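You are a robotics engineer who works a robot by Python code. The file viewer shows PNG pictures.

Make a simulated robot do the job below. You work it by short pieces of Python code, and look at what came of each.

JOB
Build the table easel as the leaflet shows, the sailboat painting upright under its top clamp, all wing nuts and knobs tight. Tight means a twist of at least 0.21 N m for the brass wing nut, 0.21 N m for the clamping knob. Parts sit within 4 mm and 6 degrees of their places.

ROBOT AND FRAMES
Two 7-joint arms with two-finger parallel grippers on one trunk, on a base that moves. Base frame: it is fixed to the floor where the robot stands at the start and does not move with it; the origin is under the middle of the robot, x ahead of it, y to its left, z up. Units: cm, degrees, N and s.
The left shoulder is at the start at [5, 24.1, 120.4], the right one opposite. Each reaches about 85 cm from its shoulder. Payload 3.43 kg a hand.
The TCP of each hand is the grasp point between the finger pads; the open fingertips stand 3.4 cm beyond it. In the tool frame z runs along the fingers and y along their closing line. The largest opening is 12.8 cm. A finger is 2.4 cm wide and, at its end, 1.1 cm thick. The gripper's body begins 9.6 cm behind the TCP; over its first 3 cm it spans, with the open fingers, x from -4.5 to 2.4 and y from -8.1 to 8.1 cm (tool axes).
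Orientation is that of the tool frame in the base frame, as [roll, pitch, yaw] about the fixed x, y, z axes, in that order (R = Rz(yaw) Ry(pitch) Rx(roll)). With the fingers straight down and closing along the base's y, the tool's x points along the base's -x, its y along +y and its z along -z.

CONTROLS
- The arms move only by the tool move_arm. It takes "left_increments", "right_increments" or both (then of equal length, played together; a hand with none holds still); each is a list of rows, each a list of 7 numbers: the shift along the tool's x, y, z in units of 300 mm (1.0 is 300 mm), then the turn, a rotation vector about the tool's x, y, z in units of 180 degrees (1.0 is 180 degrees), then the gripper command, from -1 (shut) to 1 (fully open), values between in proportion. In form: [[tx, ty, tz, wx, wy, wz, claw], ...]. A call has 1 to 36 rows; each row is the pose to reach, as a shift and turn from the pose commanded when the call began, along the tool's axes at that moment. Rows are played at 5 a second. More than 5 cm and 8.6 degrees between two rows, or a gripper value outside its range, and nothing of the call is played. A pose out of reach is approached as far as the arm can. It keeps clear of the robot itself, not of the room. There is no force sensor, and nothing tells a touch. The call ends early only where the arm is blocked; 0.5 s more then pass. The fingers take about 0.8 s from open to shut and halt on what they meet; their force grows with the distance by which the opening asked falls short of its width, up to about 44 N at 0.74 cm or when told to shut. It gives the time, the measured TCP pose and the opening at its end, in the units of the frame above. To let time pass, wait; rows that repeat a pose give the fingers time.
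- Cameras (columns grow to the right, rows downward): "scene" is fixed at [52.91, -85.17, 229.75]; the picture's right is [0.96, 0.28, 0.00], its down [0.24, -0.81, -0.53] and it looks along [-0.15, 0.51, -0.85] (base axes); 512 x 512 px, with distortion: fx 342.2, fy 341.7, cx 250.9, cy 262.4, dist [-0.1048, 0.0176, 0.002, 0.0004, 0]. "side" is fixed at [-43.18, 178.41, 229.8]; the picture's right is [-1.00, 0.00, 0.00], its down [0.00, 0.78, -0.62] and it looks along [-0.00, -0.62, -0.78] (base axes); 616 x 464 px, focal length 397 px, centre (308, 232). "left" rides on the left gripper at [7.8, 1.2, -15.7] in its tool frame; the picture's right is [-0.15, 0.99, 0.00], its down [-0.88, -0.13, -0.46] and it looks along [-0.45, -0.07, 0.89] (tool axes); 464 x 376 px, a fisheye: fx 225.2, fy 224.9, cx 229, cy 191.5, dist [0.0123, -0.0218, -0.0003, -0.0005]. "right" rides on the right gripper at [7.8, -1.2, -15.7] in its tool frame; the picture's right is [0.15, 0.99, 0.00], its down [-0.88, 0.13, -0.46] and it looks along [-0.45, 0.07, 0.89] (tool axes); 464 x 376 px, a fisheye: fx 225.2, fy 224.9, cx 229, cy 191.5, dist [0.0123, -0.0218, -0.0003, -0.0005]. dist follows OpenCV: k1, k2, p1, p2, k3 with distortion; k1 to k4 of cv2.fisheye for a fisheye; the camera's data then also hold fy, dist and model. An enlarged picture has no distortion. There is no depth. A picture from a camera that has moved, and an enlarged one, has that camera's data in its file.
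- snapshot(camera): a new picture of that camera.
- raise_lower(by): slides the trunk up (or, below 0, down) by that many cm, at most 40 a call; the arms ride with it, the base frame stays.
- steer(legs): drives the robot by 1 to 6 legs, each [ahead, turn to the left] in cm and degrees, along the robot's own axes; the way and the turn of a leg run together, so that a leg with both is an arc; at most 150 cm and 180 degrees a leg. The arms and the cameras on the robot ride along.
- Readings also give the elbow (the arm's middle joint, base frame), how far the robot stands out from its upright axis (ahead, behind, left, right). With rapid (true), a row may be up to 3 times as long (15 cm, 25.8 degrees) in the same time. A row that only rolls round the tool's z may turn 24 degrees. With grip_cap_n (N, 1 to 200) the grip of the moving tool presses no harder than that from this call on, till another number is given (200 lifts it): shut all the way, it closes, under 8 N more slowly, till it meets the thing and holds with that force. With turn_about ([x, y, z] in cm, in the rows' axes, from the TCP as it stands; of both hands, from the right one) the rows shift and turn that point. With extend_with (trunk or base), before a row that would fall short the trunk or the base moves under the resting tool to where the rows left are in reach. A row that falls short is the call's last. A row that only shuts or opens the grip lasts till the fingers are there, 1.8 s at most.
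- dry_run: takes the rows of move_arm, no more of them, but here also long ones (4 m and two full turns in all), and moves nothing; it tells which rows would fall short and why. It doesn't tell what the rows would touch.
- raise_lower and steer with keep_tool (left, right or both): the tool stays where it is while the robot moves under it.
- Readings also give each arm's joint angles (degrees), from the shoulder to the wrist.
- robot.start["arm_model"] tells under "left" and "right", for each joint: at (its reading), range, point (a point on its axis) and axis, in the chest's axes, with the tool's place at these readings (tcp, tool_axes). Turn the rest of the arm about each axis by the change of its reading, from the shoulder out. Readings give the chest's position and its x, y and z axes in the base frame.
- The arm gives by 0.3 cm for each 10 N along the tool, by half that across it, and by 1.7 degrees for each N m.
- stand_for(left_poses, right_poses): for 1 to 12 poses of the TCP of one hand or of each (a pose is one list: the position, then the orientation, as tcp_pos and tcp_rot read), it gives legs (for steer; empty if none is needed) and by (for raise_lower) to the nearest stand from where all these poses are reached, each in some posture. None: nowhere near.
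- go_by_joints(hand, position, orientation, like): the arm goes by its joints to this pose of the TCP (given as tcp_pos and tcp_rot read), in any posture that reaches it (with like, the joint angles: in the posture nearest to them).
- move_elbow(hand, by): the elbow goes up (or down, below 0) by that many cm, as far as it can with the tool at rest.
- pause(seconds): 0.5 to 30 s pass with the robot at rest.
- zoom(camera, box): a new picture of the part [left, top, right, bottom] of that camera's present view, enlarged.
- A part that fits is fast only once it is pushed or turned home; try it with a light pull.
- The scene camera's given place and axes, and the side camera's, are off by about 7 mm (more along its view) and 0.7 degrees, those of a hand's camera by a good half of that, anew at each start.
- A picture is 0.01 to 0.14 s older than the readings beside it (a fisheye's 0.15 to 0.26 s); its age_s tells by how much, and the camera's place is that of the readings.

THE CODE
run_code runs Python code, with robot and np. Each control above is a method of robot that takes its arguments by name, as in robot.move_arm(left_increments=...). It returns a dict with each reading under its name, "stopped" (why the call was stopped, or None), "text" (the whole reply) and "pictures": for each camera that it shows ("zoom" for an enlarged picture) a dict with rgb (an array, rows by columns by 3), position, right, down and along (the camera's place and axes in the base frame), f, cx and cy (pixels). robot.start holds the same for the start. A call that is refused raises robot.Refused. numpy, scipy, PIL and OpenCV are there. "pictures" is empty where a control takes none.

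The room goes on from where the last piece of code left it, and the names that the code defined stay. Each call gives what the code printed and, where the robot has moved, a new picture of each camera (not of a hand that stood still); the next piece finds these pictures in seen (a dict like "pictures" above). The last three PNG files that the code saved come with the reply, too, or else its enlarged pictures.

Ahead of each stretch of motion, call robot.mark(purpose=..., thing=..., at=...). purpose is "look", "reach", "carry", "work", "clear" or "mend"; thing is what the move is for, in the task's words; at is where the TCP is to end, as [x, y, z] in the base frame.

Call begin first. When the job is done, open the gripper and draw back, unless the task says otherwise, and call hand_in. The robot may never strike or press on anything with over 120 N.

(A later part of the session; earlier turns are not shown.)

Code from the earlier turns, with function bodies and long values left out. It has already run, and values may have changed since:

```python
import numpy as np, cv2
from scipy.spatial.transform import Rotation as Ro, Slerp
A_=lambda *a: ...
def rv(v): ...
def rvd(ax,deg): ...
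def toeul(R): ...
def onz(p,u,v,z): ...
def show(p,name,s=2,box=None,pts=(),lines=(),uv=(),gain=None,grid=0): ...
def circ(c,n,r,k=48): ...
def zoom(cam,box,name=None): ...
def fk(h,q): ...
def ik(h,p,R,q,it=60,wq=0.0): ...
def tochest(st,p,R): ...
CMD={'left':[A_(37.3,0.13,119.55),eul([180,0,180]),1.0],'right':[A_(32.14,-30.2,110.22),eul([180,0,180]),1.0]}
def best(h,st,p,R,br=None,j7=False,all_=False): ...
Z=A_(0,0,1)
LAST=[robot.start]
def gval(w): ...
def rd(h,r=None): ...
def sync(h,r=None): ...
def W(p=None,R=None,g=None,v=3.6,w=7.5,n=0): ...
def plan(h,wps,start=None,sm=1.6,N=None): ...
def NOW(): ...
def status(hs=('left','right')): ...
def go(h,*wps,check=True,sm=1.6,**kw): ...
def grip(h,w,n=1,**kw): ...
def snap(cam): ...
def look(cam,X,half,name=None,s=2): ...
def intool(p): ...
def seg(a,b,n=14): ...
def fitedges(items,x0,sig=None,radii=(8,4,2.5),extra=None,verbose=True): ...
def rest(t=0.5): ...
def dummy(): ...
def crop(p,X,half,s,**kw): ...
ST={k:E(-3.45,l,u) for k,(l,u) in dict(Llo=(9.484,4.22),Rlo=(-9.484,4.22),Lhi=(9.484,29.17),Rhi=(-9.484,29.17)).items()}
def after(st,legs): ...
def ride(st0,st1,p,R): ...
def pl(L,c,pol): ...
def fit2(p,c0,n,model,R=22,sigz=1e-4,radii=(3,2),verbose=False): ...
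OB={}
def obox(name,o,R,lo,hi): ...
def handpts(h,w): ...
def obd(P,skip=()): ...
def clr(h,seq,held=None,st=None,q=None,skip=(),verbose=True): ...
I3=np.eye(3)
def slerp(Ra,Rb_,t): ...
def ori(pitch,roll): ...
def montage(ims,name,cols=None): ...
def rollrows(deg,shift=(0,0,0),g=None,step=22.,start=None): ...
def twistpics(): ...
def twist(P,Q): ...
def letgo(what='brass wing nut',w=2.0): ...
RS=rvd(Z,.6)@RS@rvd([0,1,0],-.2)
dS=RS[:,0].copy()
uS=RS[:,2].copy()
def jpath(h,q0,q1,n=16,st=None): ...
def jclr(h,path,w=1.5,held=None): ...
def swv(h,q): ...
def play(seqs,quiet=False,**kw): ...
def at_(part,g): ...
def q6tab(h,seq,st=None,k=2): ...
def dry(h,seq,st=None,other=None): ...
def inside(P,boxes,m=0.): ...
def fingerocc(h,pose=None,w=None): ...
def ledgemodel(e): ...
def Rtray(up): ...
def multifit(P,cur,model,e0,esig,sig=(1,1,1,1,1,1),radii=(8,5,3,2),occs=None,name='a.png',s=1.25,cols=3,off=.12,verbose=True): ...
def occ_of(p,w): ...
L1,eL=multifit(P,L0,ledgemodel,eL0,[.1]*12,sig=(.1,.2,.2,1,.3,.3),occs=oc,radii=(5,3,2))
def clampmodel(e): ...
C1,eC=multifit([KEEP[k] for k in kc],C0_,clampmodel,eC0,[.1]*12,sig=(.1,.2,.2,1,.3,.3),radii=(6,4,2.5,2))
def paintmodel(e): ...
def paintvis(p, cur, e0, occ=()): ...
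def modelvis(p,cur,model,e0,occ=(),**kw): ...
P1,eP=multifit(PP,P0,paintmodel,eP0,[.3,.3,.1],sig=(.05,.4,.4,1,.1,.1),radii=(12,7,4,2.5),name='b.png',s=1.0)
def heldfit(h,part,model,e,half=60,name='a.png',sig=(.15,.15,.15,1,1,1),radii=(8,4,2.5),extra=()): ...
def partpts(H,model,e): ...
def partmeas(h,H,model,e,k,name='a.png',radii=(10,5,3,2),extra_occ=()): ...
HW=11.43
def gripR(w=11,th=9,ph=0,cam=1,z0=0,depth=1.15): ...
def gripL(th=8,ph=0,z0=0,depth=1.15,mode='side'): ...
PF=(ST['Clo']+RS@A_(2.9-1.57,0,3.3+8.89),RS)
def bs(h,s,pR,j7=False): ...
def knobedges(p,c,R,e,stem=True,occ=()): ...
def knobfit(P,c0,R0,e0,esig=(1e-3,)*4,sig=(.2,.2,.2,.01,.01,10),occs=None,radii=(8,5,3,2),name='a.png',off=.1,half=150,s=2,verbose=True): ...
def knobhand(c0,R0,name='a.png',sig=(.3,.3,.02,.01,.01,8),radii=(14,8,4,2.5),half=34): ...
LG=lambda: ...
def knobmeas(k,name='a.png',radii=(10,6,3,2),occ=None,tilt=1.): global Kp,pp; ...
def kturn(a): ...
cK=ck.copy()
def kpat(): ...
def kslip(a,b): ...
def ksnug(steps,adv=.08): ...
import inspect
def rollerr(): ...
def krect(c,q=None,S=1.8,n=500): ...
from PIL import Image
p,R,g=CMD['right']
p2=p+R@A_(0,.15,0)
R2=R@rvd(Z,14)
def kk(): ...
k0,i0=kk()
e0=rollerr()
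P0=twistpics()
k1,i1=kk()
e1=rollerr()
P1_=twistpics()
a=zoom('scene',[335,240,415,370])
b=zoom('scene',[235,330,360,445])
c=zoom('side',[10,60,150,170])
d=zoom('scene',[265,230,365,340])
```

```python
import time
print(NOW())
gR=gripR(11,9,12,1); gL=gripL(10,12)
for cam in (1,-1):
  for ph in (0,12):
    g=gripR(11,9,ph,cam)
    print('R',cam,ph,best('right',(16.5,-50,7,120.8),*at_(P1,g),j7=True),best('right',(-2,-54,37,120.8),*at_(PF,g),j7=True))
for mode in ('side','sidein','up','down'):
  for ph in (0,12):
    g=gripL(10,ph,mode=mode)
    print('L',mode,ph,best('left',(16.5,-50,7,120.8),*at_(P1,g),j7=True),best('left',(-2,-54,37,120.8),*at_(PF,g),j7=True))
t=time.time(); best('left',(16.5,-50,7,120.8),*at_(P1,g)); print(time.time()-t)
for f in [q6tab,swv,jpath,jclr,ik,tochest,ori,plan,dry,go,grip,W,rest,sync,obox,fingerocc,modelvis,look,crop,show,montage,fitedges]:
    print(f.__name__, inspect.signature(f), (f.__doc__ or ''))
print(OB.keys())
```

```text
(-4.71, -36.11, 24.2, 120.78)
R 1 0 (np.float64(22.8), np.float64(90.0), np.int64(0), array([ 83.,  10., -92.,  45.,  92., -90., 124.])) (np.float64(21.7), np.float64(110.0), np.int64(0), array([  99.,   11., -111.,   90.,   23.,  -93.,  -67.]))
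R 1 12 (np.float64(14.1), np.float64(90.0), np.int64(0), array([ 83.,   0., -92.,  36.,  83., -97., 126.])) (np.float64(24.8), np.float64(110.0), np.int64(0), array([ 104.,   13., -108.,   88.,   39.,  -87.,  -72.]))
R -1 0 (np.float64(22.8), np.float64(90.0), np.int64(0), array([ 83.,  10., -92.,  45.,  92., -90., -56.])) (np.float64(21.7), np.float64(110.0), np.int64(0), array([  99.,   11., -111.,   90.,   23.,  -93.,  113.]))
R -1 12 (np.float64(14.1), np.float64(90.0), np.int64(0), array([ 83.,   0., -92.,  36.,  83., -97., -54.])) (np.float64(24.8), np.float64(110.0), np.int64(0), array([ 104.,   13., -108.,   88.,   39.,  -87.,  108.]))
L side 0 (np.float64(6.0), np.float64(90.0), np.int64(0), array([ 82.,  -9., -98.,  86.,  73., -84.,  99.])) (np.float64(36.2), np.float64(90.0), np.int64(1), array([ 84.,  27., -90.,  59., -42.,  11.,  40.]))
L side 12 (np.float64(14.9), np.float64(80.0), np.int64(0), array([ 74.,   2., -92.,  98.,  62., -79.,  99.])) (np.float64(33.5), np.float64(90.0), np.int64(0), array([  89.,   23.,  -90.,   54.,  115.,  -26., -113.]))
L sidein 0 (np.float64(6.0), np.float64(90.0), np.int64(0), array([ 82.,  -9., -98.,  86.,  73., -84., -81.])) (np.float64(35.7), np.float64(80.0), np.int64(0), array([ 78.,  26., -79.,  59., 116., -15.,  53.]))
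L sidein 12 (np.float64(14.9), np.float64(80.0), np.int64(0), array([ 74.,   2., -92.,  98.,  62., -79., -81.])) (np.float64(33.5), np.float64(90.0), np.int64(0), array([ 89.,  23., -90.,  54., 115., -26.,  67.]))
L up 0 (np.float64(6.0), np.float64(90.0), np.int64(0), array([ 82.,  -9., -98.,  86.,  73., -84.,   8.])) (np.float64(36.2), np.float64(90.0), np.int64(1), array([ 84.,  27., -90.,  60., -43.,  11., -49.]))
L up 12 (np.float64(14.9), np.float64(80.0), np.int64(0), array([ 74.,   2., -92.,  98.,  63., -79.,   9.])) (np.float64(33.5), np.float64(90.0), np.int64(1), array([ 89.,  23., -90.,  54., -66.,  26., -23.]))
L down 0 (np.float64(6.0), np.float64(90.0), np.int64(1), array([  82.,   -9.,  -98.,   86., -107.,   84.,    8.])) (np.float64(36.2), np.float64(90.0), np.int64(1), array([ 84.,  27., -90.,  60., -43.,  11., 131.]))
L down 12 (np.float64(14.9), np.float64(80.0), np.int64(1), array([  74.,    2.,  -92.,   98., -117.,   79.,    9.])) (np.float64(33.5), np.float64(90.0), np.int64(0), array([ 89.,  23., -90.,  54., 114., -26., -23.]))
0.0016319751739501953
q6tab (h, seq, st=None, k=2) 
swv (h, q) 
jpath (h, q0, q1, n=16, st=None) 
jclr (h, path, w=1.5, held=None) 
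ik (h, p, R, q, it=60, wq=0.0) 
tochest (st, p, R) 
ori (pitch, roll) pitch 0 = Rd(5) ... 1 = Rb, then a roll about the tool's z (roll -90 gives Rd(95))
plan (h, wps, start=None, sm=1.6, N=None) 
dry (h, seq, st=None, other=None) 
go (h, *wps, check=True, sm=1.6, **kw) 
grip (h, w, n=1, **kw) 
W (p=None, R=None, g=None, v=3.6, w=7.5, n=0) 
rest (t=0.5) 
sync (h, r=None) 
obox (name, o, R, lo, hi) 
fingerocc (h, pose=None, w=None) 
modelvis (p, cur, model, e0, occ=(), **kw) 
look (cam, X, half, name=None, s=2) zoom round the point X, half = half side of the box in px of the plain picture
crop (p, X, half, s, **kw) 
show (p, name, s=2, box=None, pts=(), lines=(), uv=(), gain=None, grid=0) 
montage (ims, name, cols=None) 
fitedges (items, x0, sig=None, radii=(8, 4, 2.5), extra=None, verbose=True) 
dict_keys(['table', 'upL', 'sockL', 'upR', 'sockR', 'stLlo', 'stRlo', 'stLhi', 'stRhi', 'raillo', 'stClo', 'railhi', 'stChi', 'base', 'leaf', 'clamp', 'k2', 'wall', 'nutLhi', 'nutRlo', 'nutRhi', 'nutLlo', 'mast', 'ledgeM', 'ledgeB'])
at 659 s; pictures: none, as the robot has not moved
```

```python
def pick_margin(s,gR,gL):
    out=[]
    for dz in (0,7):
        P=(P1[0]+[0,0,dz],P1[1])
        out+= [bs('right',s,at_(P,gR)),bs('left',s,at_(P,gL))]
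    return min(out),out
for phR,phL,thL in [(0,0,10),(0,0,16),(0,0,24),(0,6,16),(6,12,10),(0,12,10)]:
    gR=gripR(11,9,phR,1); gL=gripL(thL,phL); res=[]
    for x in (10,13,16,18):
        for y in (-44,-48,-52,-56,-60):
            for h in (-30,-20,-10,0,10,20):
                for z in (114,118,122):
                    m,o=pick_margin((x,y,h,z),gR,gL); res.append((m,x,y,h,z))
    res.sort(reverse=True); print(phR,phL,thL,[tuple(float(round(v,1)) for v in r) for r in res[:8]])
```

```text
0 0 10 [(14.2, 18.0, -60.0, 10.0, 118.0), (13.6, 18.0, -56.0, 10.0, 114.0), (13.5, 18.0, -56.0, 10.0, 118.0), (13.5, 18.0, -60.0, 10.0, 114.0), (13.3, 16.0, -56.0, 10.0, 114.0), (13.2, 16.0, -56.0, 10.0, 118.0), (13.0, 18.0, -56.0, 10.0, 122.0), (12.7, 18.0, -60.0, 10.0, 122.0)]
0 0 16 [(14.2, 18.0, -60.0, 10.0, 118.0), (13.5, 18.0, -60.0, 10.0, 114.0), (13.1, 18.0, -56.0, 10.0, 114.0), (13.1, 16.0, -56.0, 10.0, 114.0), (12.9, 18.0, -56.0, 10.0, 118.0), (12.9, 16.0, -56.0, 10.0, 118.0), (12.7, 18.0, -60.0, 10.0, 122.0), (12.5, 18.0, -56.0, 10.0, 122.0)]
0 0 24 [(14.2, 18.0, -60.0, 10.0, 118.0), (13.5, 18.0, -60.0, 10.0, 114.0), (12.7, 18.0, -60.0, 10.0, 122.0), (12.2, 16.0, -56.0, 10.0, 114.0), (11.9, 16.0, -56.0, 10.0, 118.0), (11.8, 18.0, -56.0, 10.0, 114.0), (11.6, 18.0, -56.0, 10.0, 118.0), (11.6, 16.0, -56.0, 10.0, 122.0)]
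0 6 16 [(17.4, 18.0, -56.0, 10.0, 114.0), (17.2, 18.0, -56.0, 10.0, 118.0), (17.2, 16.0, -56.0, 10.0, 118.0), (16.9, 18.0, -56.0, 10.0, 122.0), (16.6, 16.0, -56.0, 10.0, 114.0), (16.5, 16.0, -56.0, 10.0, 122.0), (15.3, 18.0, -60.0, 20.0, 114.0), (15.0, 18.0, -60.0, 20.0, 118.0)]
6 12 10 [(19.5, 18.0, -60.0, 20.0, 114.0), (19.3, 18.0, -60.0, 20.0, 118.0), (18.8, 18.0, -60.0, 20.0, 122.0), (18.6, 16.0, -60.0, 20.0, 114.0), (18.4, 16.0, -60.0, 20.0, 118.0), (17.8, 16.0, -60.0, 20.0, 122.0), (16.7, 18.0, -56.0, 10.0, 118.0), (16.7, 13.0, -60.0, 20.0, 118.0)]
0 12 10 [(21.0, 18.0, -56.0, 10.0, 118.0), (20.7, 18.0, -56.0, 10.0, 122.0), (20.3, 18.0, -56.0, 10.0, 114.0), (19.5, 18.0, -60.0, 20.0, 114.0), (19.3, 18.0, -60.0, 20.0, 118.0), (18.8, 18.0, -60.0, 20.0, 122.0), (18.6, 16.0, -60.0, 20.0, 114.0), (18.4, 16.0, -60.0, 20.0, 118.0)]
at 659 s; pictures: none, as the robot has not moved
```

```python
print(RS.T@(PF[0]-ST['Clo']), CMD['right'][1], CMD['left'][1])
TP=1.5
def PFn(dn=0,dl=0,du=0): return (ST['Clo']+RS@A_(2.97-TP+dn,dl,3.3+eP[1]+du),RS.copy())
def carry(PA,PB,n=30,lead=0.,bow=(0,0,0)):
    """painting poses from flat PA to upright PB: yaw and pitch blended"""
    ya=np.degrees(np.arctan2(PA[1][1,1],PA[1][0,1])); yb=np.degrees(np.arctan2(PB[1][1,1],PB[1][0,1])); dy=(yb-ya+180)%360-180
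    Rm=rvd(Z,dy)@PA[1]; w=Ro.from_matrix(Rm.T@PB[1]).as_rotvec(); out=[]
    for i in range(1,n+1):
        t=i/n; s=t*t*(3-2*t)*.6+.4*t; a=s+lead*s*(1-s); b=s-lead*s*(1-s)
        out.append((PA[0]+(PB[0]-PA[0])*s+A_(bow)*4*s*(1-s),rvd(Z,dy*a)@PA[1]@rv(w*b)))
    return out
def evalpath(s1,legs,gR,gL,lead=0,n=10,verbose=False):
    s2=after(s1,legs); PA=ride(s1,s2,P1[0]+[0,0,7],P1[1]); PB=PFn(-8,0,1.2)
    path=[PA]+carry(PA,PB,n,lead)+[PFn()]; m=[];q6=[]
    for h,g in (('right',gR),('left',gL)):
        B=[best(h,s2,*at_(P,g),br=[0],j7=True) for P in path]
        if any(b is None for b in B): return s2,-99,0,0
        m.append(min(b[0] for b in B)); q6.append(min(abs(b[3][5]) for b in B))
        if verbose:
            for b in B: print(h,round(b[0]),b[1],b[3])
    return s2,min(m),m,q6
gR=gripR(11,9,0,-1); gL=gripL(10,0,mode='sidein')
s1=(17,-56,10,119)
for d in (-12,-16,-20,-24,-28):
    for t in (0,10,20,30,40):
        s2,m,mm,q6=evalpath(s1,[[d,t]],gR,gL); print(d,t,np.round(s2,1),m,np.round(mm),np.round(q6))
```

```text
[ 1.415 -0.059 12.181] [[ 0.023 -0.239  0.971]
 [-0.948  0.303  0.097]
 [-0.318 -0.922 -0.22 ]] [[-0.889 -0.457  0.001]
 [-0.457  0.889 -0.002]
 [ 0.    -0.002 -1.   ]]
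-12 0 [  5.2 -58.1  10.  119. ] -17.4 [-17.  -1.] [56. 18.]
-12 10 [  5.4 -59.1  20.  119. ] -9.1 [-9.  7.] [56. 18.]
-12 20 [  5.8 -60.1  30.  119. ] -0.5 [-0. 13.] [56. 21.]
-12 30 [  6.2 -61.   40.  119. ] 4.0 [ 4. 14.] [64. 24.]
-12 40 [  6.8 -61.9  50.  119. ] 8.0 [ 8. 14.] [65. 17.]
-16 0 [  1.2 -58.8  10.  119. ] -19.2 [-19.   4.] [55. 17.]
-16 10 [  1.6 -60.1  20.  119. ] -8.4 [-8. 13.] [55. 18.]
-16 20 [  2.  -61.4  30.  119. ] 0.4 [ 0. 12.] [56. 26.]
-16 30 [  2.7 -62.7  40.  119. ] 7.6 [ 8. 14.] [56. 17.]
-16 40 [  3.4 -63.8  50.  119. ] -99 0 0
-20 0 [ -2.7 -59.5  10.  119. ] -99 0 0
-20 10 [ -2.3 -61.2  20.  119. ] -11.2 [-11.  12.] [55. 21.]
-20 20 [ -1.7 -62.8  30.  119. ] 0.4 [ 0. 14.] [55. 16.]
-20 30 [ -0.9 -64.4  40.  119. ] -99 0 0
-20 40 [  0.  -65.8  50.  119. ] -99 0 0
-24 0 [ -6.6 -60.2  10.  119. ] -99 0 0
-24 10 [ -6.2 -62.2  20.  119. ] -99 0 0
-24 20 [ -5.4 -64.2  30.  119. ] -3.3 [-3. 14.] [54. 17.]
-24 30 [ -4.5 -66.   40.  119. ] -99 0 0
-24 40 [ -3.4 -67.8  50.  119. ] -99 0 0
-28 0 [-10.6 -60.9  10.  119. ] -99 0 0
-28 10 [-10.  -63.2  20.  119. ] -99 0 0
-28 20 [ -9.2 -65.5  30.  119. ] -99 0 0
-28 30 [ -8.1 -67.7  40.  119. ] -99 0 0
-28 40 [ -6.8 -69.7  50.  119. ] -99 0 0
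at 659 s; pictures: none, as the robot has not moved
```

```python
def evalst(s1,s2,gR,gL,lead=0,n=8,verbose=False,lift=7):
    PA=ride(s1,s2,P1[0]+[0,0,lift],P1[1]); PB=PFn(-8,0,1.2)
    path=[PA]+carry(PA,PB,n,lead)+[PFn()]; m=[];q6=[]
    for h,g in (('right',gR),('left',gL)):
        B=[best(h,s2,*at_(P,g),br=[0],j7=True) for P in path]
        if any(b is None for b in B): return -99,0,0
        m.append(min(b[0] for b in B)); q6.append(min(abs(b[3][5]) for b in B))
        if verbose:
            for b in B: print(h,round(b[0]),b[1],b[3])
    return min(m),m,q6
res=[]
for x in (-8,-4,0,4,8):
    for y in (-38,-42,-46,-50,-54,-58):
        for h in (20,30,40,50):
            m,mm,q6=evalst(s1,(x,y,h,119),gR,gL)
            if m>8: res.append((m,x,y,h,*mm,*q6))
res.sort(reverse=True)
for r in res[:25]: print(np.round(r))
evalst(s1,(0,-52,40,119),gR,gL,verbose=True)
```

```text
[ 14.   0. -42.  30.  14.  14.  69.  29.]
[ 14.   0. -46.  30.  14.  14.  69.  25.]
[ 14.   0. -54.  50.  16.  14.  69.  14.]
[ 14.   0. -54.  40.  14.  14.  69.  12.]
[ 14.  -4. -38.  20.  20.  14.  62.  39.]
[ 14.  -4. -42.  30.  18.  14.  70.  26.]
[ 14.  -4. -42.  20.  18.  14.  54.  30.]
[ 14.  -4. -46.  40.  16.  14.  69.   9.]
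[ 14.  -4. -46.  30.  18.  14.  62.  17.]
[ 14.  -4. -46.  20.  16.  14.  55.  26.]
[ 14.  -4. -50.  40.  18.  14.  69.  10.]
[ 14.  -4. -50.  30.  17.  14.  55.   9.]
[ 14.  -4. -54.  40.  18.  14.  62.  12.]
[ 14.  -4. -54.  30.  14.  14.  55.  10.]
[ 14.  -4. -58.  40.  17.  14.  55.  20.]
[ 14.  -8. -38.  20.  20.  14.  54.  35.]
[ 14.  -8. -42.  30.  20.  14.  62.  18.]
[ 14.  -8. -42.  20.  20.  14.  54.  27.]
[ 14.  -8. -46.  30.  20.  14.  54.  10.]
[ 14.  -8. -46.  20.  20.  14.  54.  23.]
[ 14.  -8. -50.  40.  20.  14.  62.  11.]
[ 14.  -8. -50.  30.  20.  14.  54.   9.]
[ 14.  -8. -54.  30.  19.  14.  54.  11.]
[ 14.   0. -50.  40.  14.  14.  69.   9.]
[ 14.  -8. -38.  30.  18.  14.  62.  26.]
right 20 100.0 [ 95.   7. -99.  45. 106. -94. -50.]
right 25 100.0 [  97.   13. -100.   49.  111.  -90.  -44.]
right 34 100.0 [  99.   24. -100.   61.  116.  -80.  -31.]
right 45 90.0 [ 95.  38. -90.  80. 105. -69.  -8.]
right 42 70.0 [ 75.  45. -61. 102.  75. -71.  22.]
right 26 50.0 [ 54.  34. -39. 118.  39. -87.  42.]
right 21 80.0 [ 81.  37. -77. 123.  26. -91.  84.]
right 24 130.0 [ 124.   13. -123.  117.   45.  -89.  128.]
right 13 130.0 [ 120.    5. -121.  108.   48. -102.  130.]
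right 20 130.0 [ 115.    9. -127.  100.   39.  -92.  127.]
left 14 90.0 [ 90.  -1. -90.  98.  80. -91. -84.]
left 15 90.0 [ 91.   0. -89.  98.  81. -96. -95.]
left 16 100.0 [ 100.    2.  -94.   99.   85.  -95. -111.]
left 19 110.0 [ 109.    7. -101.  104.   82.  -92. -130.]
left 24 120.0 [ 118.   13. -111.  112.   72.  -80. -146.]
left 16 130.0 [ 128.   20. -126.  116.   56.  -58. -156.]
left 32 60.0 [ 62.  33. -54. 112.  31. -69. 139.]
left 44 70.0 [ 70.  40. -64. 100.  47. -38. 124.]
left 47 90.0 [ 88.  41. -90.  88.  80. -11. 101.]
left 36 90.0 [ 86.  26. -91.  66. 117. -10.  62.]
at 659 s; pictures: none, as the robot has not moved
```

```python
gR=gripR(11,9,0,-1)
for phL in (0,5):
    gL=gripL(10,phL,mode='side'); print('phL',phL)
    for y in (-44,-47,-50,-53,-56,-59):
        print(y,[tuple(int(round(min(o[i],o[i+2]))) for i in (0,1)) for h in (-15,-10,-5,0,5,10,15,20) for o in [pick_margin((17,y,h,119),gR,gL)[1]]])
print([ (j) for j in robot.start['arm_model']['left']['range']])
r=robot.dry_run(left_increments=[[0,0,-.1,0,0,0,-1]]); print(r['text'])
```

```text
phL 0
-44 [(-99, 19), (-99, 14), (8, 8), (20, 3), (26, -2), (27, -7), (29, -13), (29, -18)]
-47 [(-99, 23), (-99, 18), (-99, 13), (15, 8), (24, 3), (27, -2), (28, -7), (30, -12)]
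-50 [(-99, 27), (-99, 23), (-99, 18), (10, 13), (20, 8), (26, 3), (28, -2), (30, -7)]
-53 [(-99, 28), (-99, 27), (-99, 23), (-99, 18), (15, 13), (24, 8), (28, 4), (29, -1)]
-56 [(-99, 23), (-99, 28), (-99, 27), (-99, 23), (8, 18), (20, 13), (27, 8), (29, 4)]
-59 [(-99, 19), (-99, 23), (-99, 28), (-99, 27), (-99, 23), (14, 18), (23, 13), (28, 8)]
phL 5
-44 [(-99, 22), (-99, 17), (8, 12), (20, 7), (26, 2), (27, -3), (29, -8), (29, -13)]
-47 [(-99, 26), (-99, 22), (-99, 17), (15, 12), (24, 7), (27, 2), (28, -3), (30, -8)]
-50 [(-99, 29), (-99, 26), (-99, 22), (10, 17), (20, 12), (26, 7), (28, 2), (30, -2)]
-53 [(-99, 24), (-99, 28), (-99, 26), (-99, 22), (15, 17), (24, 12), (28, 7), (29, 3)]
-56 [(-99, 19), (-99, 24), (-99, 28), (-99, 26), (8, 22), (20, 17), (27, 12), (29, 7)]
-59 [(-99, 15), (-99, 19), (-99, 24), (-99, 28), (-99, 26), (14, 22), (23, 17), (28, 12)]
[[-66.0, 170.0], [-23.0, 147.0], [-147.0, 147.0], [2.0, 144.0], [-164.0, 164.0], [-115.0, 115.0], [-172.0, 172.0]]
every row is in reach
at 659 s; pictures: scene, side
```

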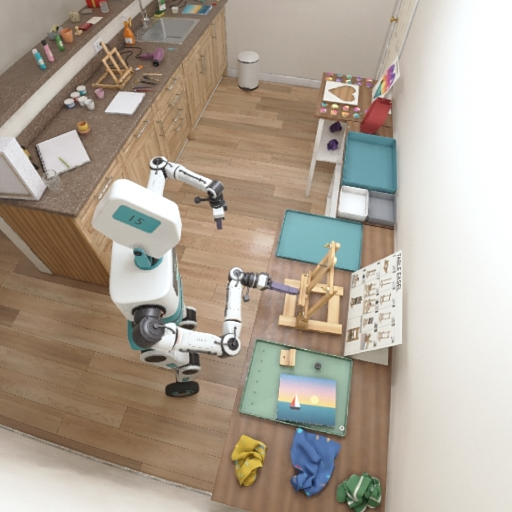

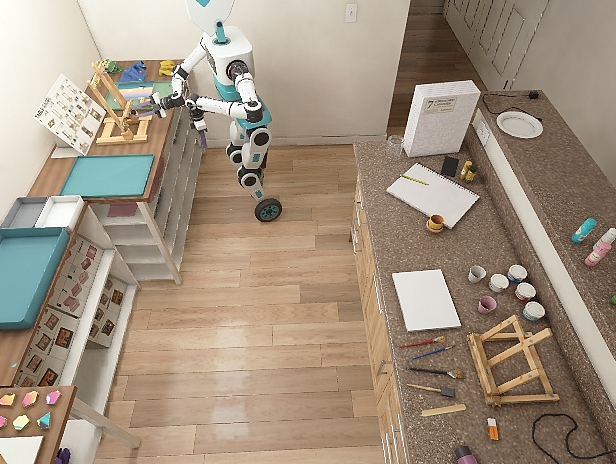

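```python
a=zoom('side',[130,70,310,250]); b=zoom('scene',[110,260,290,440])
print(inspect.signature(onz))
st=NOW()
def foot(st,hw=27,fx=10,bx=-12,z=0):
    C=rvd(Z,st[2]); return A_([C@A_(x,y,0)+[st[0],st[1],z] for x,y in [(fx,hw),(fx,-hw),(bx,-hw),(bx,hw),(fx,hw)]])
L=[foot(st),A_([(40,40,0),(40,-110,0)]),A_([(40,40,85),(40,-110,85)])]
montage([show(a,None,1.6,lines=L),show(b,None,1.9,lines=L)],'a.png')
print(OB['table'])
```

```text
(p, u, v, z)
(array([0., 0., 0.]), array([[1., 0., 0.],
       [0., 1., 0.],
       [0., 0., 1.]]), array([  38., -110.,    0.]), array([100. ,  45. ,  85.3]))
at 659 s; pictures: a.png
```

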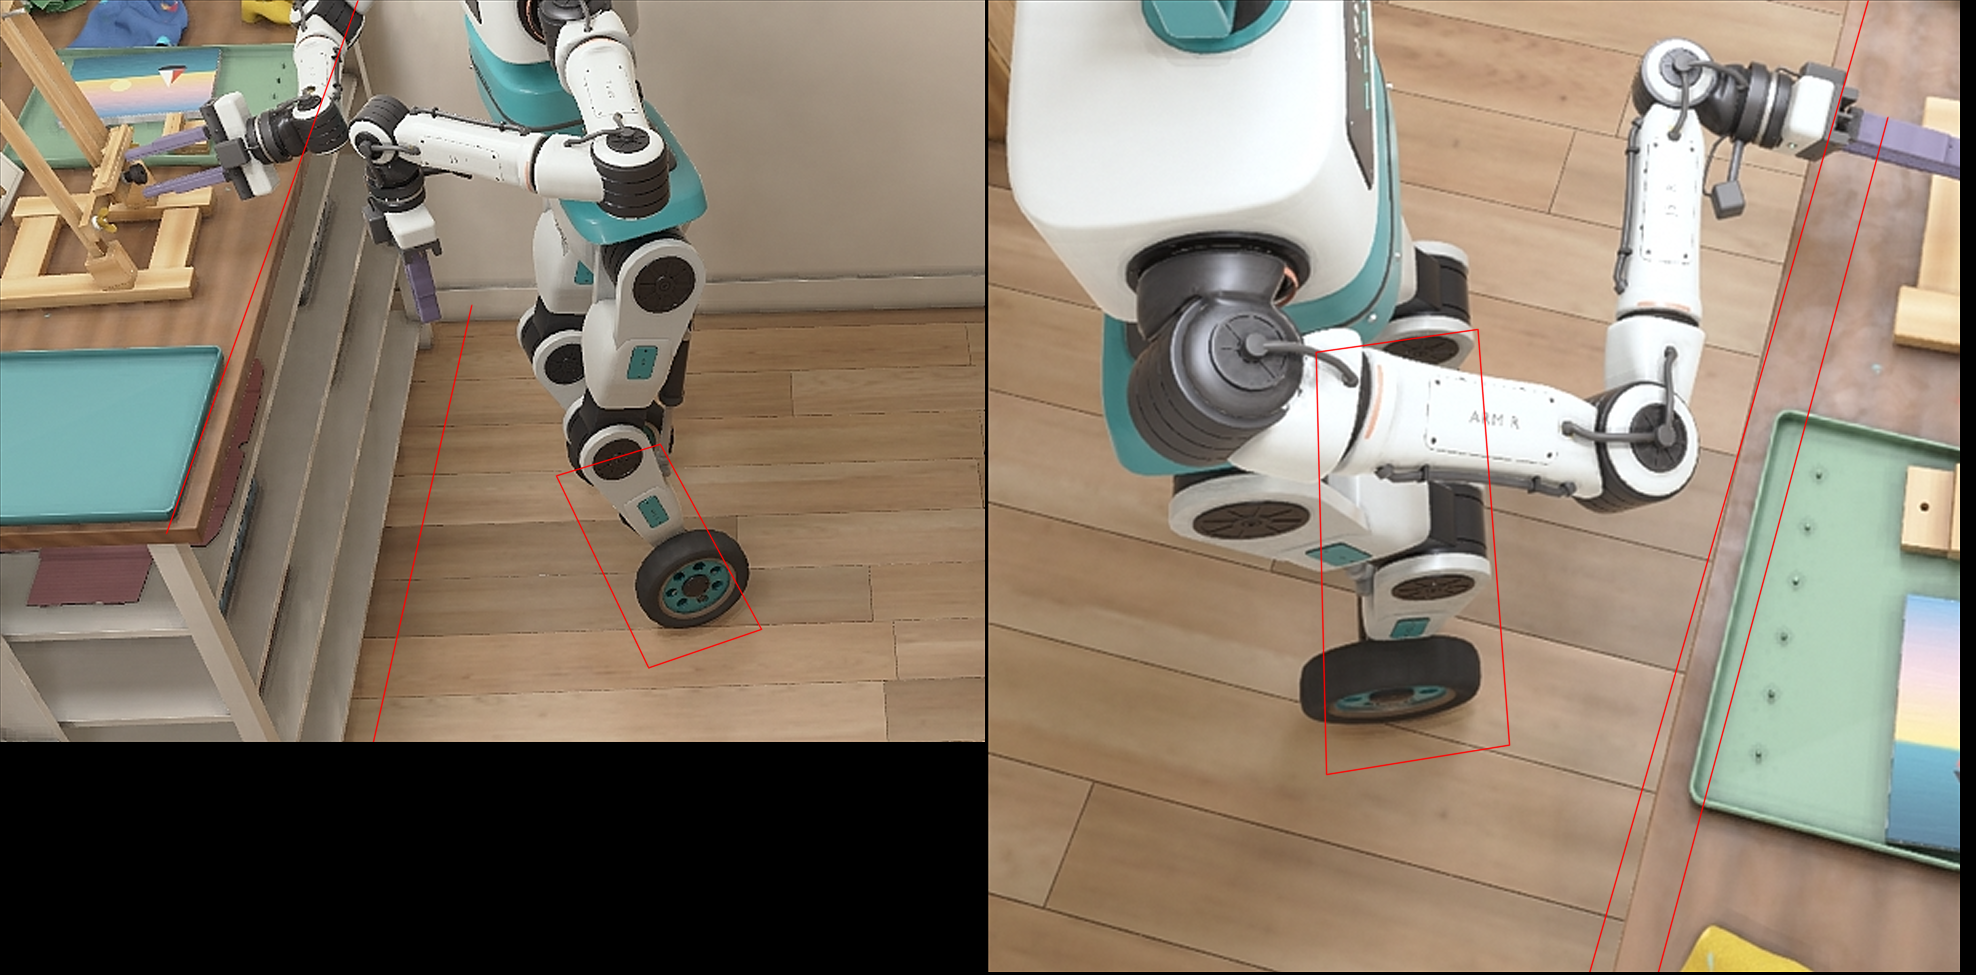

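```python
def urows(h,seq):
    p0,R0,_=CMD[h]; out=[]; prev=np.zeros(3)
    for p,R,g in seq:
        w=Ro.from_matrix(R0.T@R).as_rotvec(); a=np.linalg.norm(w)
        if a>1e-6:
            c=[w*(1+2*np.pi*k/a) for k in (-1,0,1)]; w=min(c,key=lambda v:np.linalg.norm(v-prev))
        prev=w; out.append([float(v) for v in np.r_[R0.T@(p-p0)/30,w/np.pi,g]])
    return out
def dry2(S):
    r=robot.dry_run(**{h+'_increments':urows(h,s) for h,s in S.items()}); return r['text']
def tonow(st,pR,g=0.): return (*ride(st,NOW(),*pR),g)
s1=(17,-50.5,3.5,120.8); LEG2=[[-19,0],[0,27]]; s2=after(s1,LEG2); print(s2)
gR=gripR(11,9,0,-1); gL=gripL(10,0,mode='side')
up=lambda P,dz:(P[0]+[0,0,dz],P[1])
pr,Rr,_=CMD['right']; pl_,Rl,_=CMD['left']
preR=tonow(s1,at_(up(P1,12),gR)); preL=tonow(s1,at_(up(P1,12),gL))
print(preR[0],preL[0],toeul(preR[1]),toeul(preL[1]))
s0=NOW(); C0=rvd(Z,s0[2]); rdyR=(A_(s0[0],s0[1],0)+C0@A_(44,-24,101),preR[1],0.)
midR=(pr-dS*7,Rr,0.)
SR=[midR,((midR[0]+rdyR[0])/2+[-3,0,2],slerp(Rr,rdyR[1],.5),0.),rdyR,rdyR,preR]; SL=[(pl_,Rl,0.)]*2+[((pl_+preL[0])/2,slerp(Rl,preL[1],.5),0.),preL,preL]
PA=ride(s1,s2,*up(P1,7)); path=carry(PA,PFn(-8,0,1.2),20)+[PFn(-3,0,1.2),PFn()]
for P in (P1,up(P1,7)): SR.append(tonow(s1,at_(P,gR))); SL.append(tonow(s1,at_(P,gL)))
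for P in path: SR.append(tonow(s2,at_(P,gR))); SL.append(tonow(s2,at_(P,gL)))
print(len(SR)); print(dry2({'right':SR,'left':SL})); dummy()
```

```text
(np.float64(-1.9645611700154717), np.float64(-51.65992225116228), 30.5, 120.8)
[ 51.084 -19.804 101.978] [ 33.751 -29.23  100.872] [171.082   0.144 -61.453] [ 179.854   10.082 -151.479]
29
left hand would fall short: row 4, 5 (row 4: the arm would meet the other arm; short by 8.0 cm and 2.0 degrees; another posture of the arm reaches the last pose; with extend_with the robot looks for a place from which the rows are in reach)
at 659 s; pictures: scene, side, a.png
```

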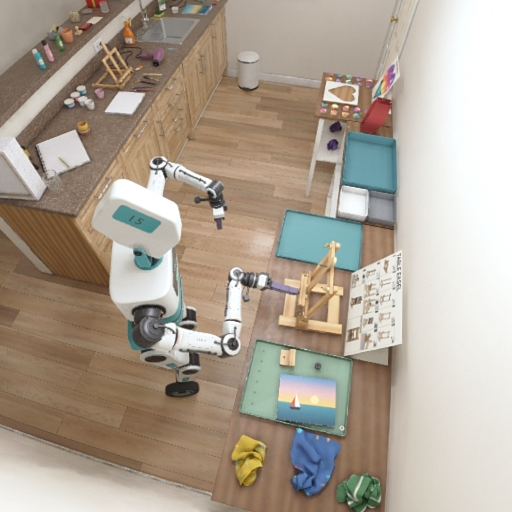

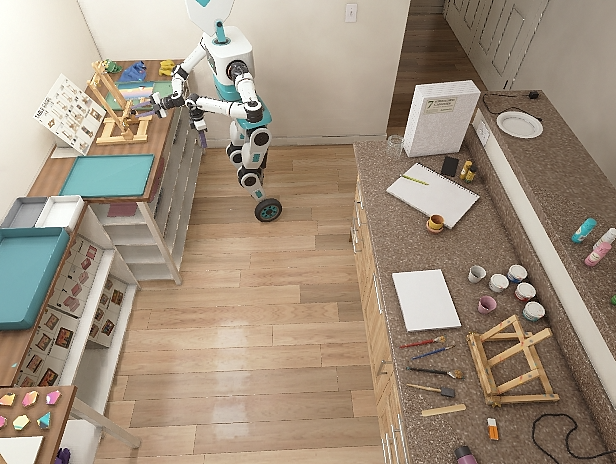

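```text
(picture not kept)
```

```python
from scipy.spatial.distance import cdist
def armpts(h,st,p,R,swl):
    q,sw,B,sc,El=best(h,st,p,R,j7=True,all_=True); m=np.where((B==0)&(sw==swl))[0]
    if len(m)==0: return None
    q=q[m[0]]; f=fk(h,q); C=rvd(Z,st[2]); o=A_(st[0],st[1],st[3]); J=f[2]@C.T+o; Wr=p-23.6*R[:,2]
    return q,np.vstack([seg(J[1],J[3],10),seg(J[3],Wr,10),seg(Wr,p-13*R[:,2],4)]),J[3]
def armgap(st,P,gR,gL,sws=((90,90),(70,80),(110,100))):
    out=[]
    for a,b in sws:
        A=armpts('right',st,*at_(P,gR),a); B=armpts('left',st,*at_(P,gL),b)
        out.append(round(float(cdist(A[1],B[1]).min()),1) if A and B else None)
    A=armpts('right',st,*at_(P,gR),90); B=armpts('left',st,*at_(P,gL),90)
    HR=handpts('right',10.5); HL=handpts('left',7); (p,R),(p2,R2)=at_(P,gR),at_(P,gL)
    hr=np.vstack(list(HR.values()))@R.T+p; hl=np.vstack(list(HL.values()))@R2.T+p2
    print('axes',out,'hand-hand %.1f'%cdist(hr,hl).min(),'Rarm-Lhand %.1f'%(cdist(A[1],hl).min()-5.5),'Larm-Rhand %.1f'%(cdist(B[1],hr).min()-5.5),A[0].round(),B[0].round())
for P in (up(P1,7),P1): armgap(s1,P,gR,gL)
for P in path[1::2]: armgap(s2,P,gR,gL)
```

```text
axes [13.4, 12.8, 13.4] hand-hand 10.6 Rarm-Lhand 2.1 Larm-Rhand 10.0 [ 90.   4. -90.  41.  95. -97. -57.] [ 88.  -4. -92.  94.  79. -91. 102.]
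axes [13.3, 12.4, 13.9] hand-hand 10.6 Rarm-Lhand 3.7 Larm-Rhand 10.0 [ 83.   2. -92.  38.  92. -91. -59.] [ 82.  -4. -98.  92.  72. -85. 102.]
axes [15.1, 14.8, 15.1] hand-hand 10.6 Rarm-Lhand 3.8 Larm-Rhand 10.0 [ 90.   7. -90.  41.  99. -95. -53.] [ 89.  -2. -91.  95.  80. -95.  94.]
axes [18.8, 18.5, 18.6] hand-hand 10.6 Rarm-Lhand 7.2 Larm-Rhand 10.0 [ 91.  13. -90.  46. 105. -90. -44.] [  90.    0.  -90.   96.   79. -100.   81.]
axes [23.6, 23.4, 23.4] hand-hand 10.6 Rarm-Lhand 12.4 Larm-Rhand 10.0 [ 92.  22. -90.  59. 109. -80. -31.] [  91.    4.  -89.  100.   75. -106.   66.]
axes [24.0, 24.0, 24.0] hand-hand 10.6 Rarm-Lhand 13.9 Larm-Rhand 10.0 [ 93.  33. -90.  75. 106. -66. -12.] [  92.   11.  -88.  106.   67. -109.   49.]
axes [24.0, 24.0, 24.0] hand-hand 10.6 Rarm-Lhand 13.9 Larm-Rhand 10.0 [ 93.  40. -90.  93.  90. -53.  15.] [  92.   20.  -88.  114.   55. -106.   29.]
axes [24.0, 24.0, 24.0] hand-hand 10.6 Rarm-Lhand 13.9 Larm-Rhand 10.0 [ 92.  42. -89. 107.  60. -52.  52.] [ 91.  32. -89. 120.  42. -93.  10.]
axes [24.0, 24.0, 24.0] hand-hand 10.6 Rarm-Lhand 13.9 Larm-Rhand 10.0 [ 91.  35. -90. 114.  36. -68.  80.] [ 90.  45. -90. 120.  33. -72.  -5.]
axes [24.0, 24.0, 24.0] hand-hand 10.6 Rarm-Lhand 13.9 Larm-Rhand 10.0 [ 89.  24. -91. 113.  22. -87.  93.] [ 88.  53. -90. 114.  30. -47. -18.]
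axes [24.0, 24.0, 24.0] hand-hand 10.6 Rarm-Lhand 13.9 Larm-Rhand 10.0 [  88.   13.  -92.  106.   15. -101.   98.] [ 86.  55. -90. 104.  35. -25. -31.]
axes [24.0, 24.0, 24.0] hand-hand 10.6 Rarm-Lhand 13.9 Larm-Rhand 10.0 [  87.    5.  -93.   98.   11. -108.   99.] [ 85.  54. -89.  95.  56. -12. -56.]
axes [24.0, 24.0, 24.0] hand-hand 10.6 Rarm-Lhand 13.9 Larm-Rhand 10.0 [ 85.   9. -94.  88.   8. -94.  98.] [ 83.  39. -90.  74.  84.  -7. -86.]
at 659 s; pictures: none, as the robot has not moved
```

```python
PP=A_([(x,y,z) for x in (0,TP) for y in np.linspace(-HW,HW,9) for z in np.linspace(-eP[1],eP[1],7)])
WL=8.; gL=gripL(10,0,z0=2.,mode='side'); gR=gripR(11,9,0,-1)
def cloud(gR,gL):
    hr=np.vstack(list(handpts('right',10.5).values()))@gR[1].T+gR[0]; hl=np.vstack(list(handpts('left',WL).values()))@gL[1].T+gL[0]
    return {'paint':PP,'R':hr,'L':hl}
CL=cloud(gR,gL)
def gclr(P,skip=('table',)):
    r=[(*obd(P[0]+X@P[1].T,skip=skip),k) for k,X in CL.items()]; return min(r,key=lambda v:v[0])
def legpath(s,legs,n=6):
    out=[]
    for d,t in legs:
        out+=[after(s,[[d*i/n,t*i/n]]) for i in range(1,n+1)]; s=out[-1]
    return out
s1=(17,-54,7,120.8)
for P in (up(P1,6),P1): armgap(s1,P,gR,gL)
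print(pick_margin(s1,gR,gL))
res=[]
for d1,t1 in [(-22,0),(-25,0),(-28,0),(-22,-15),(-25,-15),(-28,-15),(-22,-30),(-25,-30),(-28,-30)]:
    for h2 in (24,30,36):
        legs=[[d1,t1],[0,h2-7-t1]]; s2=after(s1,legs)
        c=min((gclr(ride(s1,s,*up(P1,6)),skip=('table','clamp','k2')) for s in legpath(s1,legs)),key=lambda v:v[0])
        PA=ride(s1,s2,*up(P1,6)); c2=min((gclr(P) for P in carry(PA,PFn(-8,0,1.2),8)),key=lambda v:v[0])
        m,mm,q6=evalst(s1,s2,gR,gL,lift=6)
        print(legs,np.round(s2[:3],1),'drive %.1f %s %s'%c,'carry %.1f %s %s'%c2,np.round(mm),np.round(q6))
```

```text
axes [16.7, 16.2, 16.8] hand-hand 10.5 Rarm-Lhand 4.8 Larm-Rhand 10.0 [ 89.   5. -90.  42.  95. -96. -53.] [ 88.   3. -93. 101.  77. -90. 100.]
axes [16.6, 15.7, 16.9] hand-hand 10.5 Rarm-Lhand 5.6 Larm-Rhand 10.0 [ 83.   3. -92.  39.  93. -90. -55.] [ 82.   2. -99.  99.  71. -84. 100.]
(np.float64(15.9), [np.float64(17.0), np.float64(15.9), np.float64(18.4), np.float64(16.5)])
[[-22, 0], [0, 17]] [ -4.8 -56.7  24. ] drive 4.2 base paint carry 1.8 nutRlo paint [ 6. 16.] [53. 12.]
[[-22, 0], [0, 23]] [ -4.8 -56.7  30. ] drive 3.2 base paint carry 1.3 ledgeM paint [13. 16.] [53. 12.]
[[-22, 0], [0, 29]] [ -4.8 -56.7  36. ] drive 3.1 nutRlo R carry 0.0 ledgeM paint [17. 16.] [53. 19.]
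[[-25, 0], [0, 17]] [ -7.8 -57.   24. ] drive 4.3 base paint carry 3.2 nutRlo paint [ 5. 16.] [51. 12.]
[[-25, 0], [0, 23]] [ -7.8 -57.   30. ] drive 3.7 base paint carry 1.6 ledgeM paint [14. 16.] [52. 19.]
[[-25, 0], [0, 29]] [ -7.8 -57.   36. ] drive 3.4 base paint carry 1.8 ledgeM paint 0 0
[[-28, 0], [0, 17]] [-10.8 -57.4  24. ] drive 5.7 base paint carry 3.7 clamp paint [ 2. 16.] [49. 19.]
[[-28, 0], [0, 23]] [-10.8 -57.4  30. ] drive 5.2 base R carry 2.7 ledgeM paint 0 0
[[-28, 0], [0, 29]] [-10.8 -57.4  36. ] drive 4.7 base R carry 3.7 ledgeM paint 0 0
[[-22, -15], [0, 32]] [ -4.9 -53.8  24. ] drive 3.2 base paint carry 0.2 nutRlo paint [11. 16.] [52.  9.]
[[-22, -15], [0, 38]] [ -4.9 -53.8  30. ] drive 1.9 nutRlo R carry 0.8 nutRlo paint [16. 16.] [53. 11.]
[[-22, -15], [0, 44]] [ -4.9 -53.8  36. ] drive 2.1 nutRlo R carry 0.0 ledgeM paint [18. 16.] [53. 12.]
[[-25, -15], [0, 32]] [ -7.9 -53.8  24. ] drive 3.3 base paint carry 2.5 nutRlo paint [12. 16.] [51. 12.]
[[-25, -15], [0, 38]] [ -7.9 -53.8  30. ] drive 3.3 base paint carry 0.6 ledgeM paint [18. 16.] [52. 11.]
[[-25, -15], [0, 44]] [ -7.9 -53.8  36. ] drive 3.2 base paint carry 1.6 ledgeM paint [18. 16.] [52. 12.]
[[-28, -15], [0, 32]] [-10.9 -53.8  24. ] drive 4.6 base paint carry 3.3 clamp paint [11. 16.] [49. 11.]
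[[-28, -15], [0, 38]] [-10.9 -53.8  30. ] drive 3.7 base R carry 2.0 ledgeM paint [18. 16.] [50. 12.]
[[-28, -15], [0, 44]] [-10.9 -53.8  36. ] drive 3.5 base paint carry 3.3 ledgeM paint 0 0
[[-22, -30], [0, 47]] [ -4.5 -51.   24. ] drive 3.2 base paint carry 0.0 nutRlo paint [15. 16.] [52.  9.]
[[-22, -30], [0, 53]] [ -4.5 -51.   30. ] drive 0.2 nutRlo R carry 0.0 nutRlo R [16. 16.] [53.  9.]
[[-22, -30], [0, 59]] [ -4.5 -51.   36. ] drive 1.3 nutRlo R carry 0.0 nutRlo R [18. 16.] [60. 10.]
[[-25, -30], [0, 47]] [ -7.5 -50.6  24. ] drive 3.2 base paint carry 1.4 ledgeM paint [17. 16.] [51.  9.]
[[-25, -30], [0, 53]] [ -7.5 -50.6  30. ] drive 3.0 nutRlo R carry 0.0 ledgeM paint [18. 16.] [52. 10.]
[[-25, -30], [0, 59]] [ -7.5 -50.6  36. ] drive 3.1 nutRlo R carry 0.9 ledgeM R [18. 16.] [52. 12.]
[[-28, -30], [0, 47]] [-10.4 -50.1  24. ] drive 3.5 base paint carry 1.3 ledgeM paint [18. 16.] [49.  9.]
[[-28, -30], [0, 53]] [-10.4 -50.1  30. ] drive 3.2 base paint carry 1.5 ledgeM paint [18. 16.] [52. 12.]
[[-28, -30], [0, 59]] [-10.4 -50.1  36. ] drive 3.2 base paint carry 2.0 ledgeM R [18. 16.] [52. 11.]
at 659 s; pictures: none, as the robot has not moved
```

```python
def pmarg(s2,path):
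    m=[];q6=[]
    for h,g in (('right',gR),('left',gL)):
        B=[best(h,s2,*at_(P,g),br=[0],j7=True) for P in path]
        if any(b is None for b in B): return [-99,-99],[0,0]
        m.append(min(b[0] for b in B)); q6.append(min(abs(b[3][5]) for b in B))
    return m,q6
res=[]
for d1,t1,h2 in [(-24,-20,22),(-26,-20,26),(-26,-30,22),(-28,-30,24),(-28,-20,28),(-28,-40,20),(-26,-40,20),(-24,-40,18),(-28,-50,18)]:
    legs=[[d1,t1],[0,h2-7-t1]]; s2=after(s1,legs); lift=9
    c=min((gclr(ride(s1,s,*up(P1,lift)),skip=('table',)) for s in legpath(s1,legs)),key=lambda v:v[0])
    PA=ride(s1,s2,*up(P1,lift)); o=[]
    for lead in (-.6,0,.6):
        for bow in ((0,0,0),(-3,-3,0),(-3,-3,4),(-6,0,4),(0,-6,4)):
            path=carry(PA,PFn(-8,0,1.2),10,lead,bow); c2=min((gclr(P) for P in path[:-1]),key=lambda v:v[0]); mm,q6=pmarg(s2,path+[PFn()])
            o.append((min(min(mm)/3,c2[0]),lead,bow,c2,mm,q6))
    o.sort(key=lambda v:-v[0]); v=o[0]
    print(legs,np.round(s2[:3],1),'drive %.1f %s %s'%c,v[1],v[2],'carry %.1f %s %s'%v[3],np.round(v[4]),np.round(v[5]))
print(gclr(PFn(-8,0,1.2)))
```

```text
[[-24, -20], [0, 35]] [ -6.8 -52.8  22. ] drive 5.5 clamp paint -0.6 (-6, 0, 4) carry 6.0 nutRhi paint [11. 11.] [44.  9.]
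[[-26, -20], [0, 39]] [ -8.8 -52.6  26. ] drive 5.5 clamp paint 0 (-3, -3, 4) carry 6.0 ledgeM paint [16. 17.] [57. 11.]
[[-26, -30], [0, 45]] [ -8.5 -50.4  22. ] drive 5.5 clamp paint 0 (-3, -3, 4) carry 5.8 nutRlo paint [15. 17.] [57.  9.]
[[-28, -30], [0, 47]] [-10.4 -50.1  24. ] drive 5.5 clamp paint 0 (-6, 0, 4) carry 6.7 nutRlo R [18. 18.] [58.  9.]
[[-28, -20], [0, 41]] [-10.8 -52.5  28. ] drive 5.6 clamp paint 0.6 (-6, 0, 4) carry 6.7 stChi paint [19. 22.] [73. 11.]
[[-28, -40], [0, 53]] [ -9.7 -47.8  20. ] drive 5.5 clamp paint 0 (-3, -3, 4) carry 6.1 ledgeM paint [17. 17.] [57. 10.]
[[-26, -40], [0, 53]] [ -7.8 -48.3  20. ] drive 5.5 clamp paint 0 (-6, 0, 4) carry 5.3 ledgeM paint [16. 15.] [58. 11.]
[[-24, -40], [0, 51]] [ -5.9 -48.7  18. ] drive 4.3 nutRlo paint 0 (-6, 0, 4) carry 4.0 nutRlo paint [13. 11.] [58. 12.]
[[-28, -50], [0, 61]] [ -8.8 -45.6  18. ] drive 5.5 clamp paint 0 (-6, 0, 4) carry 5.4 ledgeM paint [18. 15.] [58. 15.]
(np.float64(5.370222258203971), 'stChi', 'paint')
at 659 s; pictures: none, as the robot has not moved
```

```python
sc_=snap('scene'); print('wall foot',onz(sc_,20,457,0),onz(sc_,200,493,0))
s0=NOW(); C0=rvd(Z,s0[2]); o0=A_(s0[0],s0[1],0)
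preR=ride(s1,s0,*at_(up(P1,8),gR)); preL=ride(s1,s0,*at_(up(P1,8),gL)); print(preR[0],preL[0])
pr,Rr,g0=CMD['right']; rdyR=(o0+C0@A_(46,-26,99),preR[1])
seqR=plan('right',[W(pr-dS*5,Rr,g0,v=2.5),W(A_(43,-27,99),slerp(Rr,rdyR[1],.4),gval(8)),W(rdyR[0],rdyR[1],gval(12.4))])
seqL=plan('left',[W(preL[0],preL[1],gval(WL),v=3.)])
print(len(seqR),len(seqL))
_=clr('right',seqR[::2]+seqR[-1:]); _=clr('left',seqL[::3]+seqL[-1:])
print(dry2({'right':seqR})); print(dry2({'left':seqL})); dummy()
```

```text
wall foot [ -77.755 -112.377    0.   ] [  28.871 -100.851    0.   ]
[ 50.94  -19.897  97.978] [ 32.217 -26.436  96.877]
17 16
0 [ 50.1 -16.3  98.4] [  53    8  -80   93  -25 -100   16] m 15 e0.0 fing 1.5 ledgeM;
1 [ 46.4 -17.1  99.2] [  51    8  -81  101  -25 -106   13] m 8 e0.0 fing 5.0 stClo;
2 [ 44.9 -20.6  99.2] [  50   14  -75  114  -13 -109    5] m 5 e0.0 
3 [ 43.7 -24.6  99.1] [  49   20  -66  123    3 -112   -3] m 2 e0.0 
4 [ 43.5 -28.3  99. ] [  49   26  -55  127   23 -114  -11] m 1 e0.1 
5 [ 44.7 -31.9  99. ] [  51   32  -46  122   42 -114  -19] m 1 e0.2 
6 [ 46.  -35.4  99. ] [  56   37  -44  113   60 -114  -28] m 1 e0.2 
7 [ 47.2 -38.9  99. ] [  63   42  -50  101   75 -114  -38] m 1 e0.2 
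8 [ 47.9 -41.   99. ] [  69   44  -58   93   82 -114  -45] m 1 e0.3 fing 5.6 clamp;
9 [ 47.9 -41.   99. ] [  70   44  -58   93   83 -114  -45] m 1 e0.0 fing 5.6 clamp;
0 [11.   9.9 98.1] [ 85  84 -83 128  91 -92  47] m 15 e0.0 
1 [15.3  2.5 97.8] [ 85  70 -83 132  88 -92  65] m 11 e0.0 
2 [19.8 -5.2 97.6] [ 86  51 -85 131  85 -93  81] m 12 e0.0 
3 [ 24.4 -13.   97.3] [ 86  32 -86 124  82 -94  93] m 19 e0.0 
4 [ 28.9 -20.8  97.1] [ 87  15 -88 113  79 -94  98] m 20 e0.0 
5 [ 32.2 -26.4  96.9] [ 87   3 -88 101  77 -94  99] m 21 e0.0 
6 [ 32.2 -26.4  96.9] [ 87   3 -88 101  77 -94  99] m 21 e0.0 
every row is in reach
left hand would fall short: row 10, 11, 12, 13, 14, 15, 16 (row 10: the arm would meet the other arm; short by 1.4 cm and 0.0 degrees; the last pose is in reach with the trunk moved by -15.0 cm; with extend_with the robot looks for a place from which the rows are in reach)
at 659 s; pictures: scene, side, a.png
```

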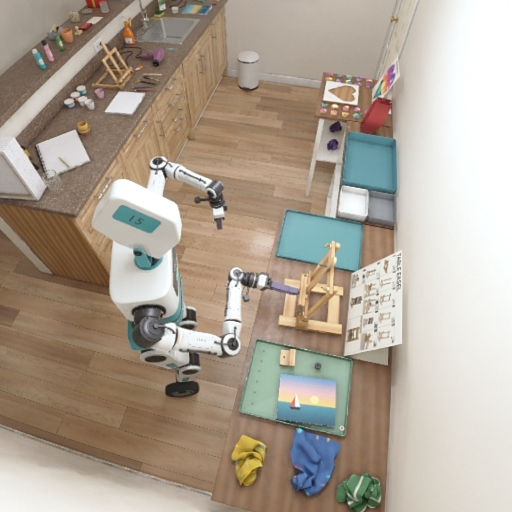

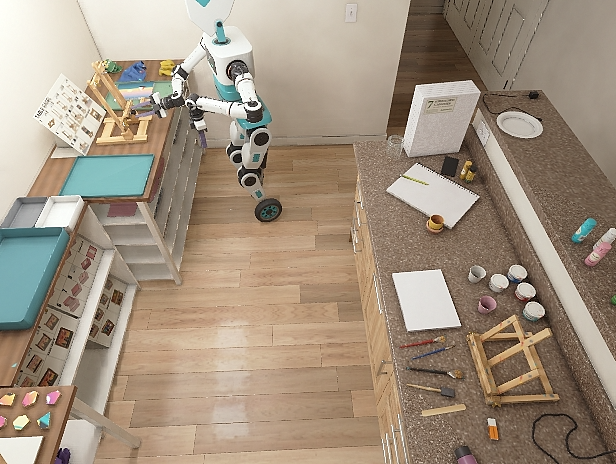

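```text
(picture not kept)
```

```python
a=zoom('side',[180,90,400,200]); b=zoom('scene',[0,380,260,512])
L=[A_([(-80,y,0),(45,y,0)]) for y in (-100,-110,-120)]
montage([show(a,None,1.6,lines=L),show(b,None,1.9,lines=L)],'a.png')
sd=snap('side'); print(onz(sd,220,149,0),onz(sd,380,143,0))
```

```text
[  34.464 -102.922    0.   ] [-109.693 -110.711    0.   ]
at 659 s; pictures: a.png
```

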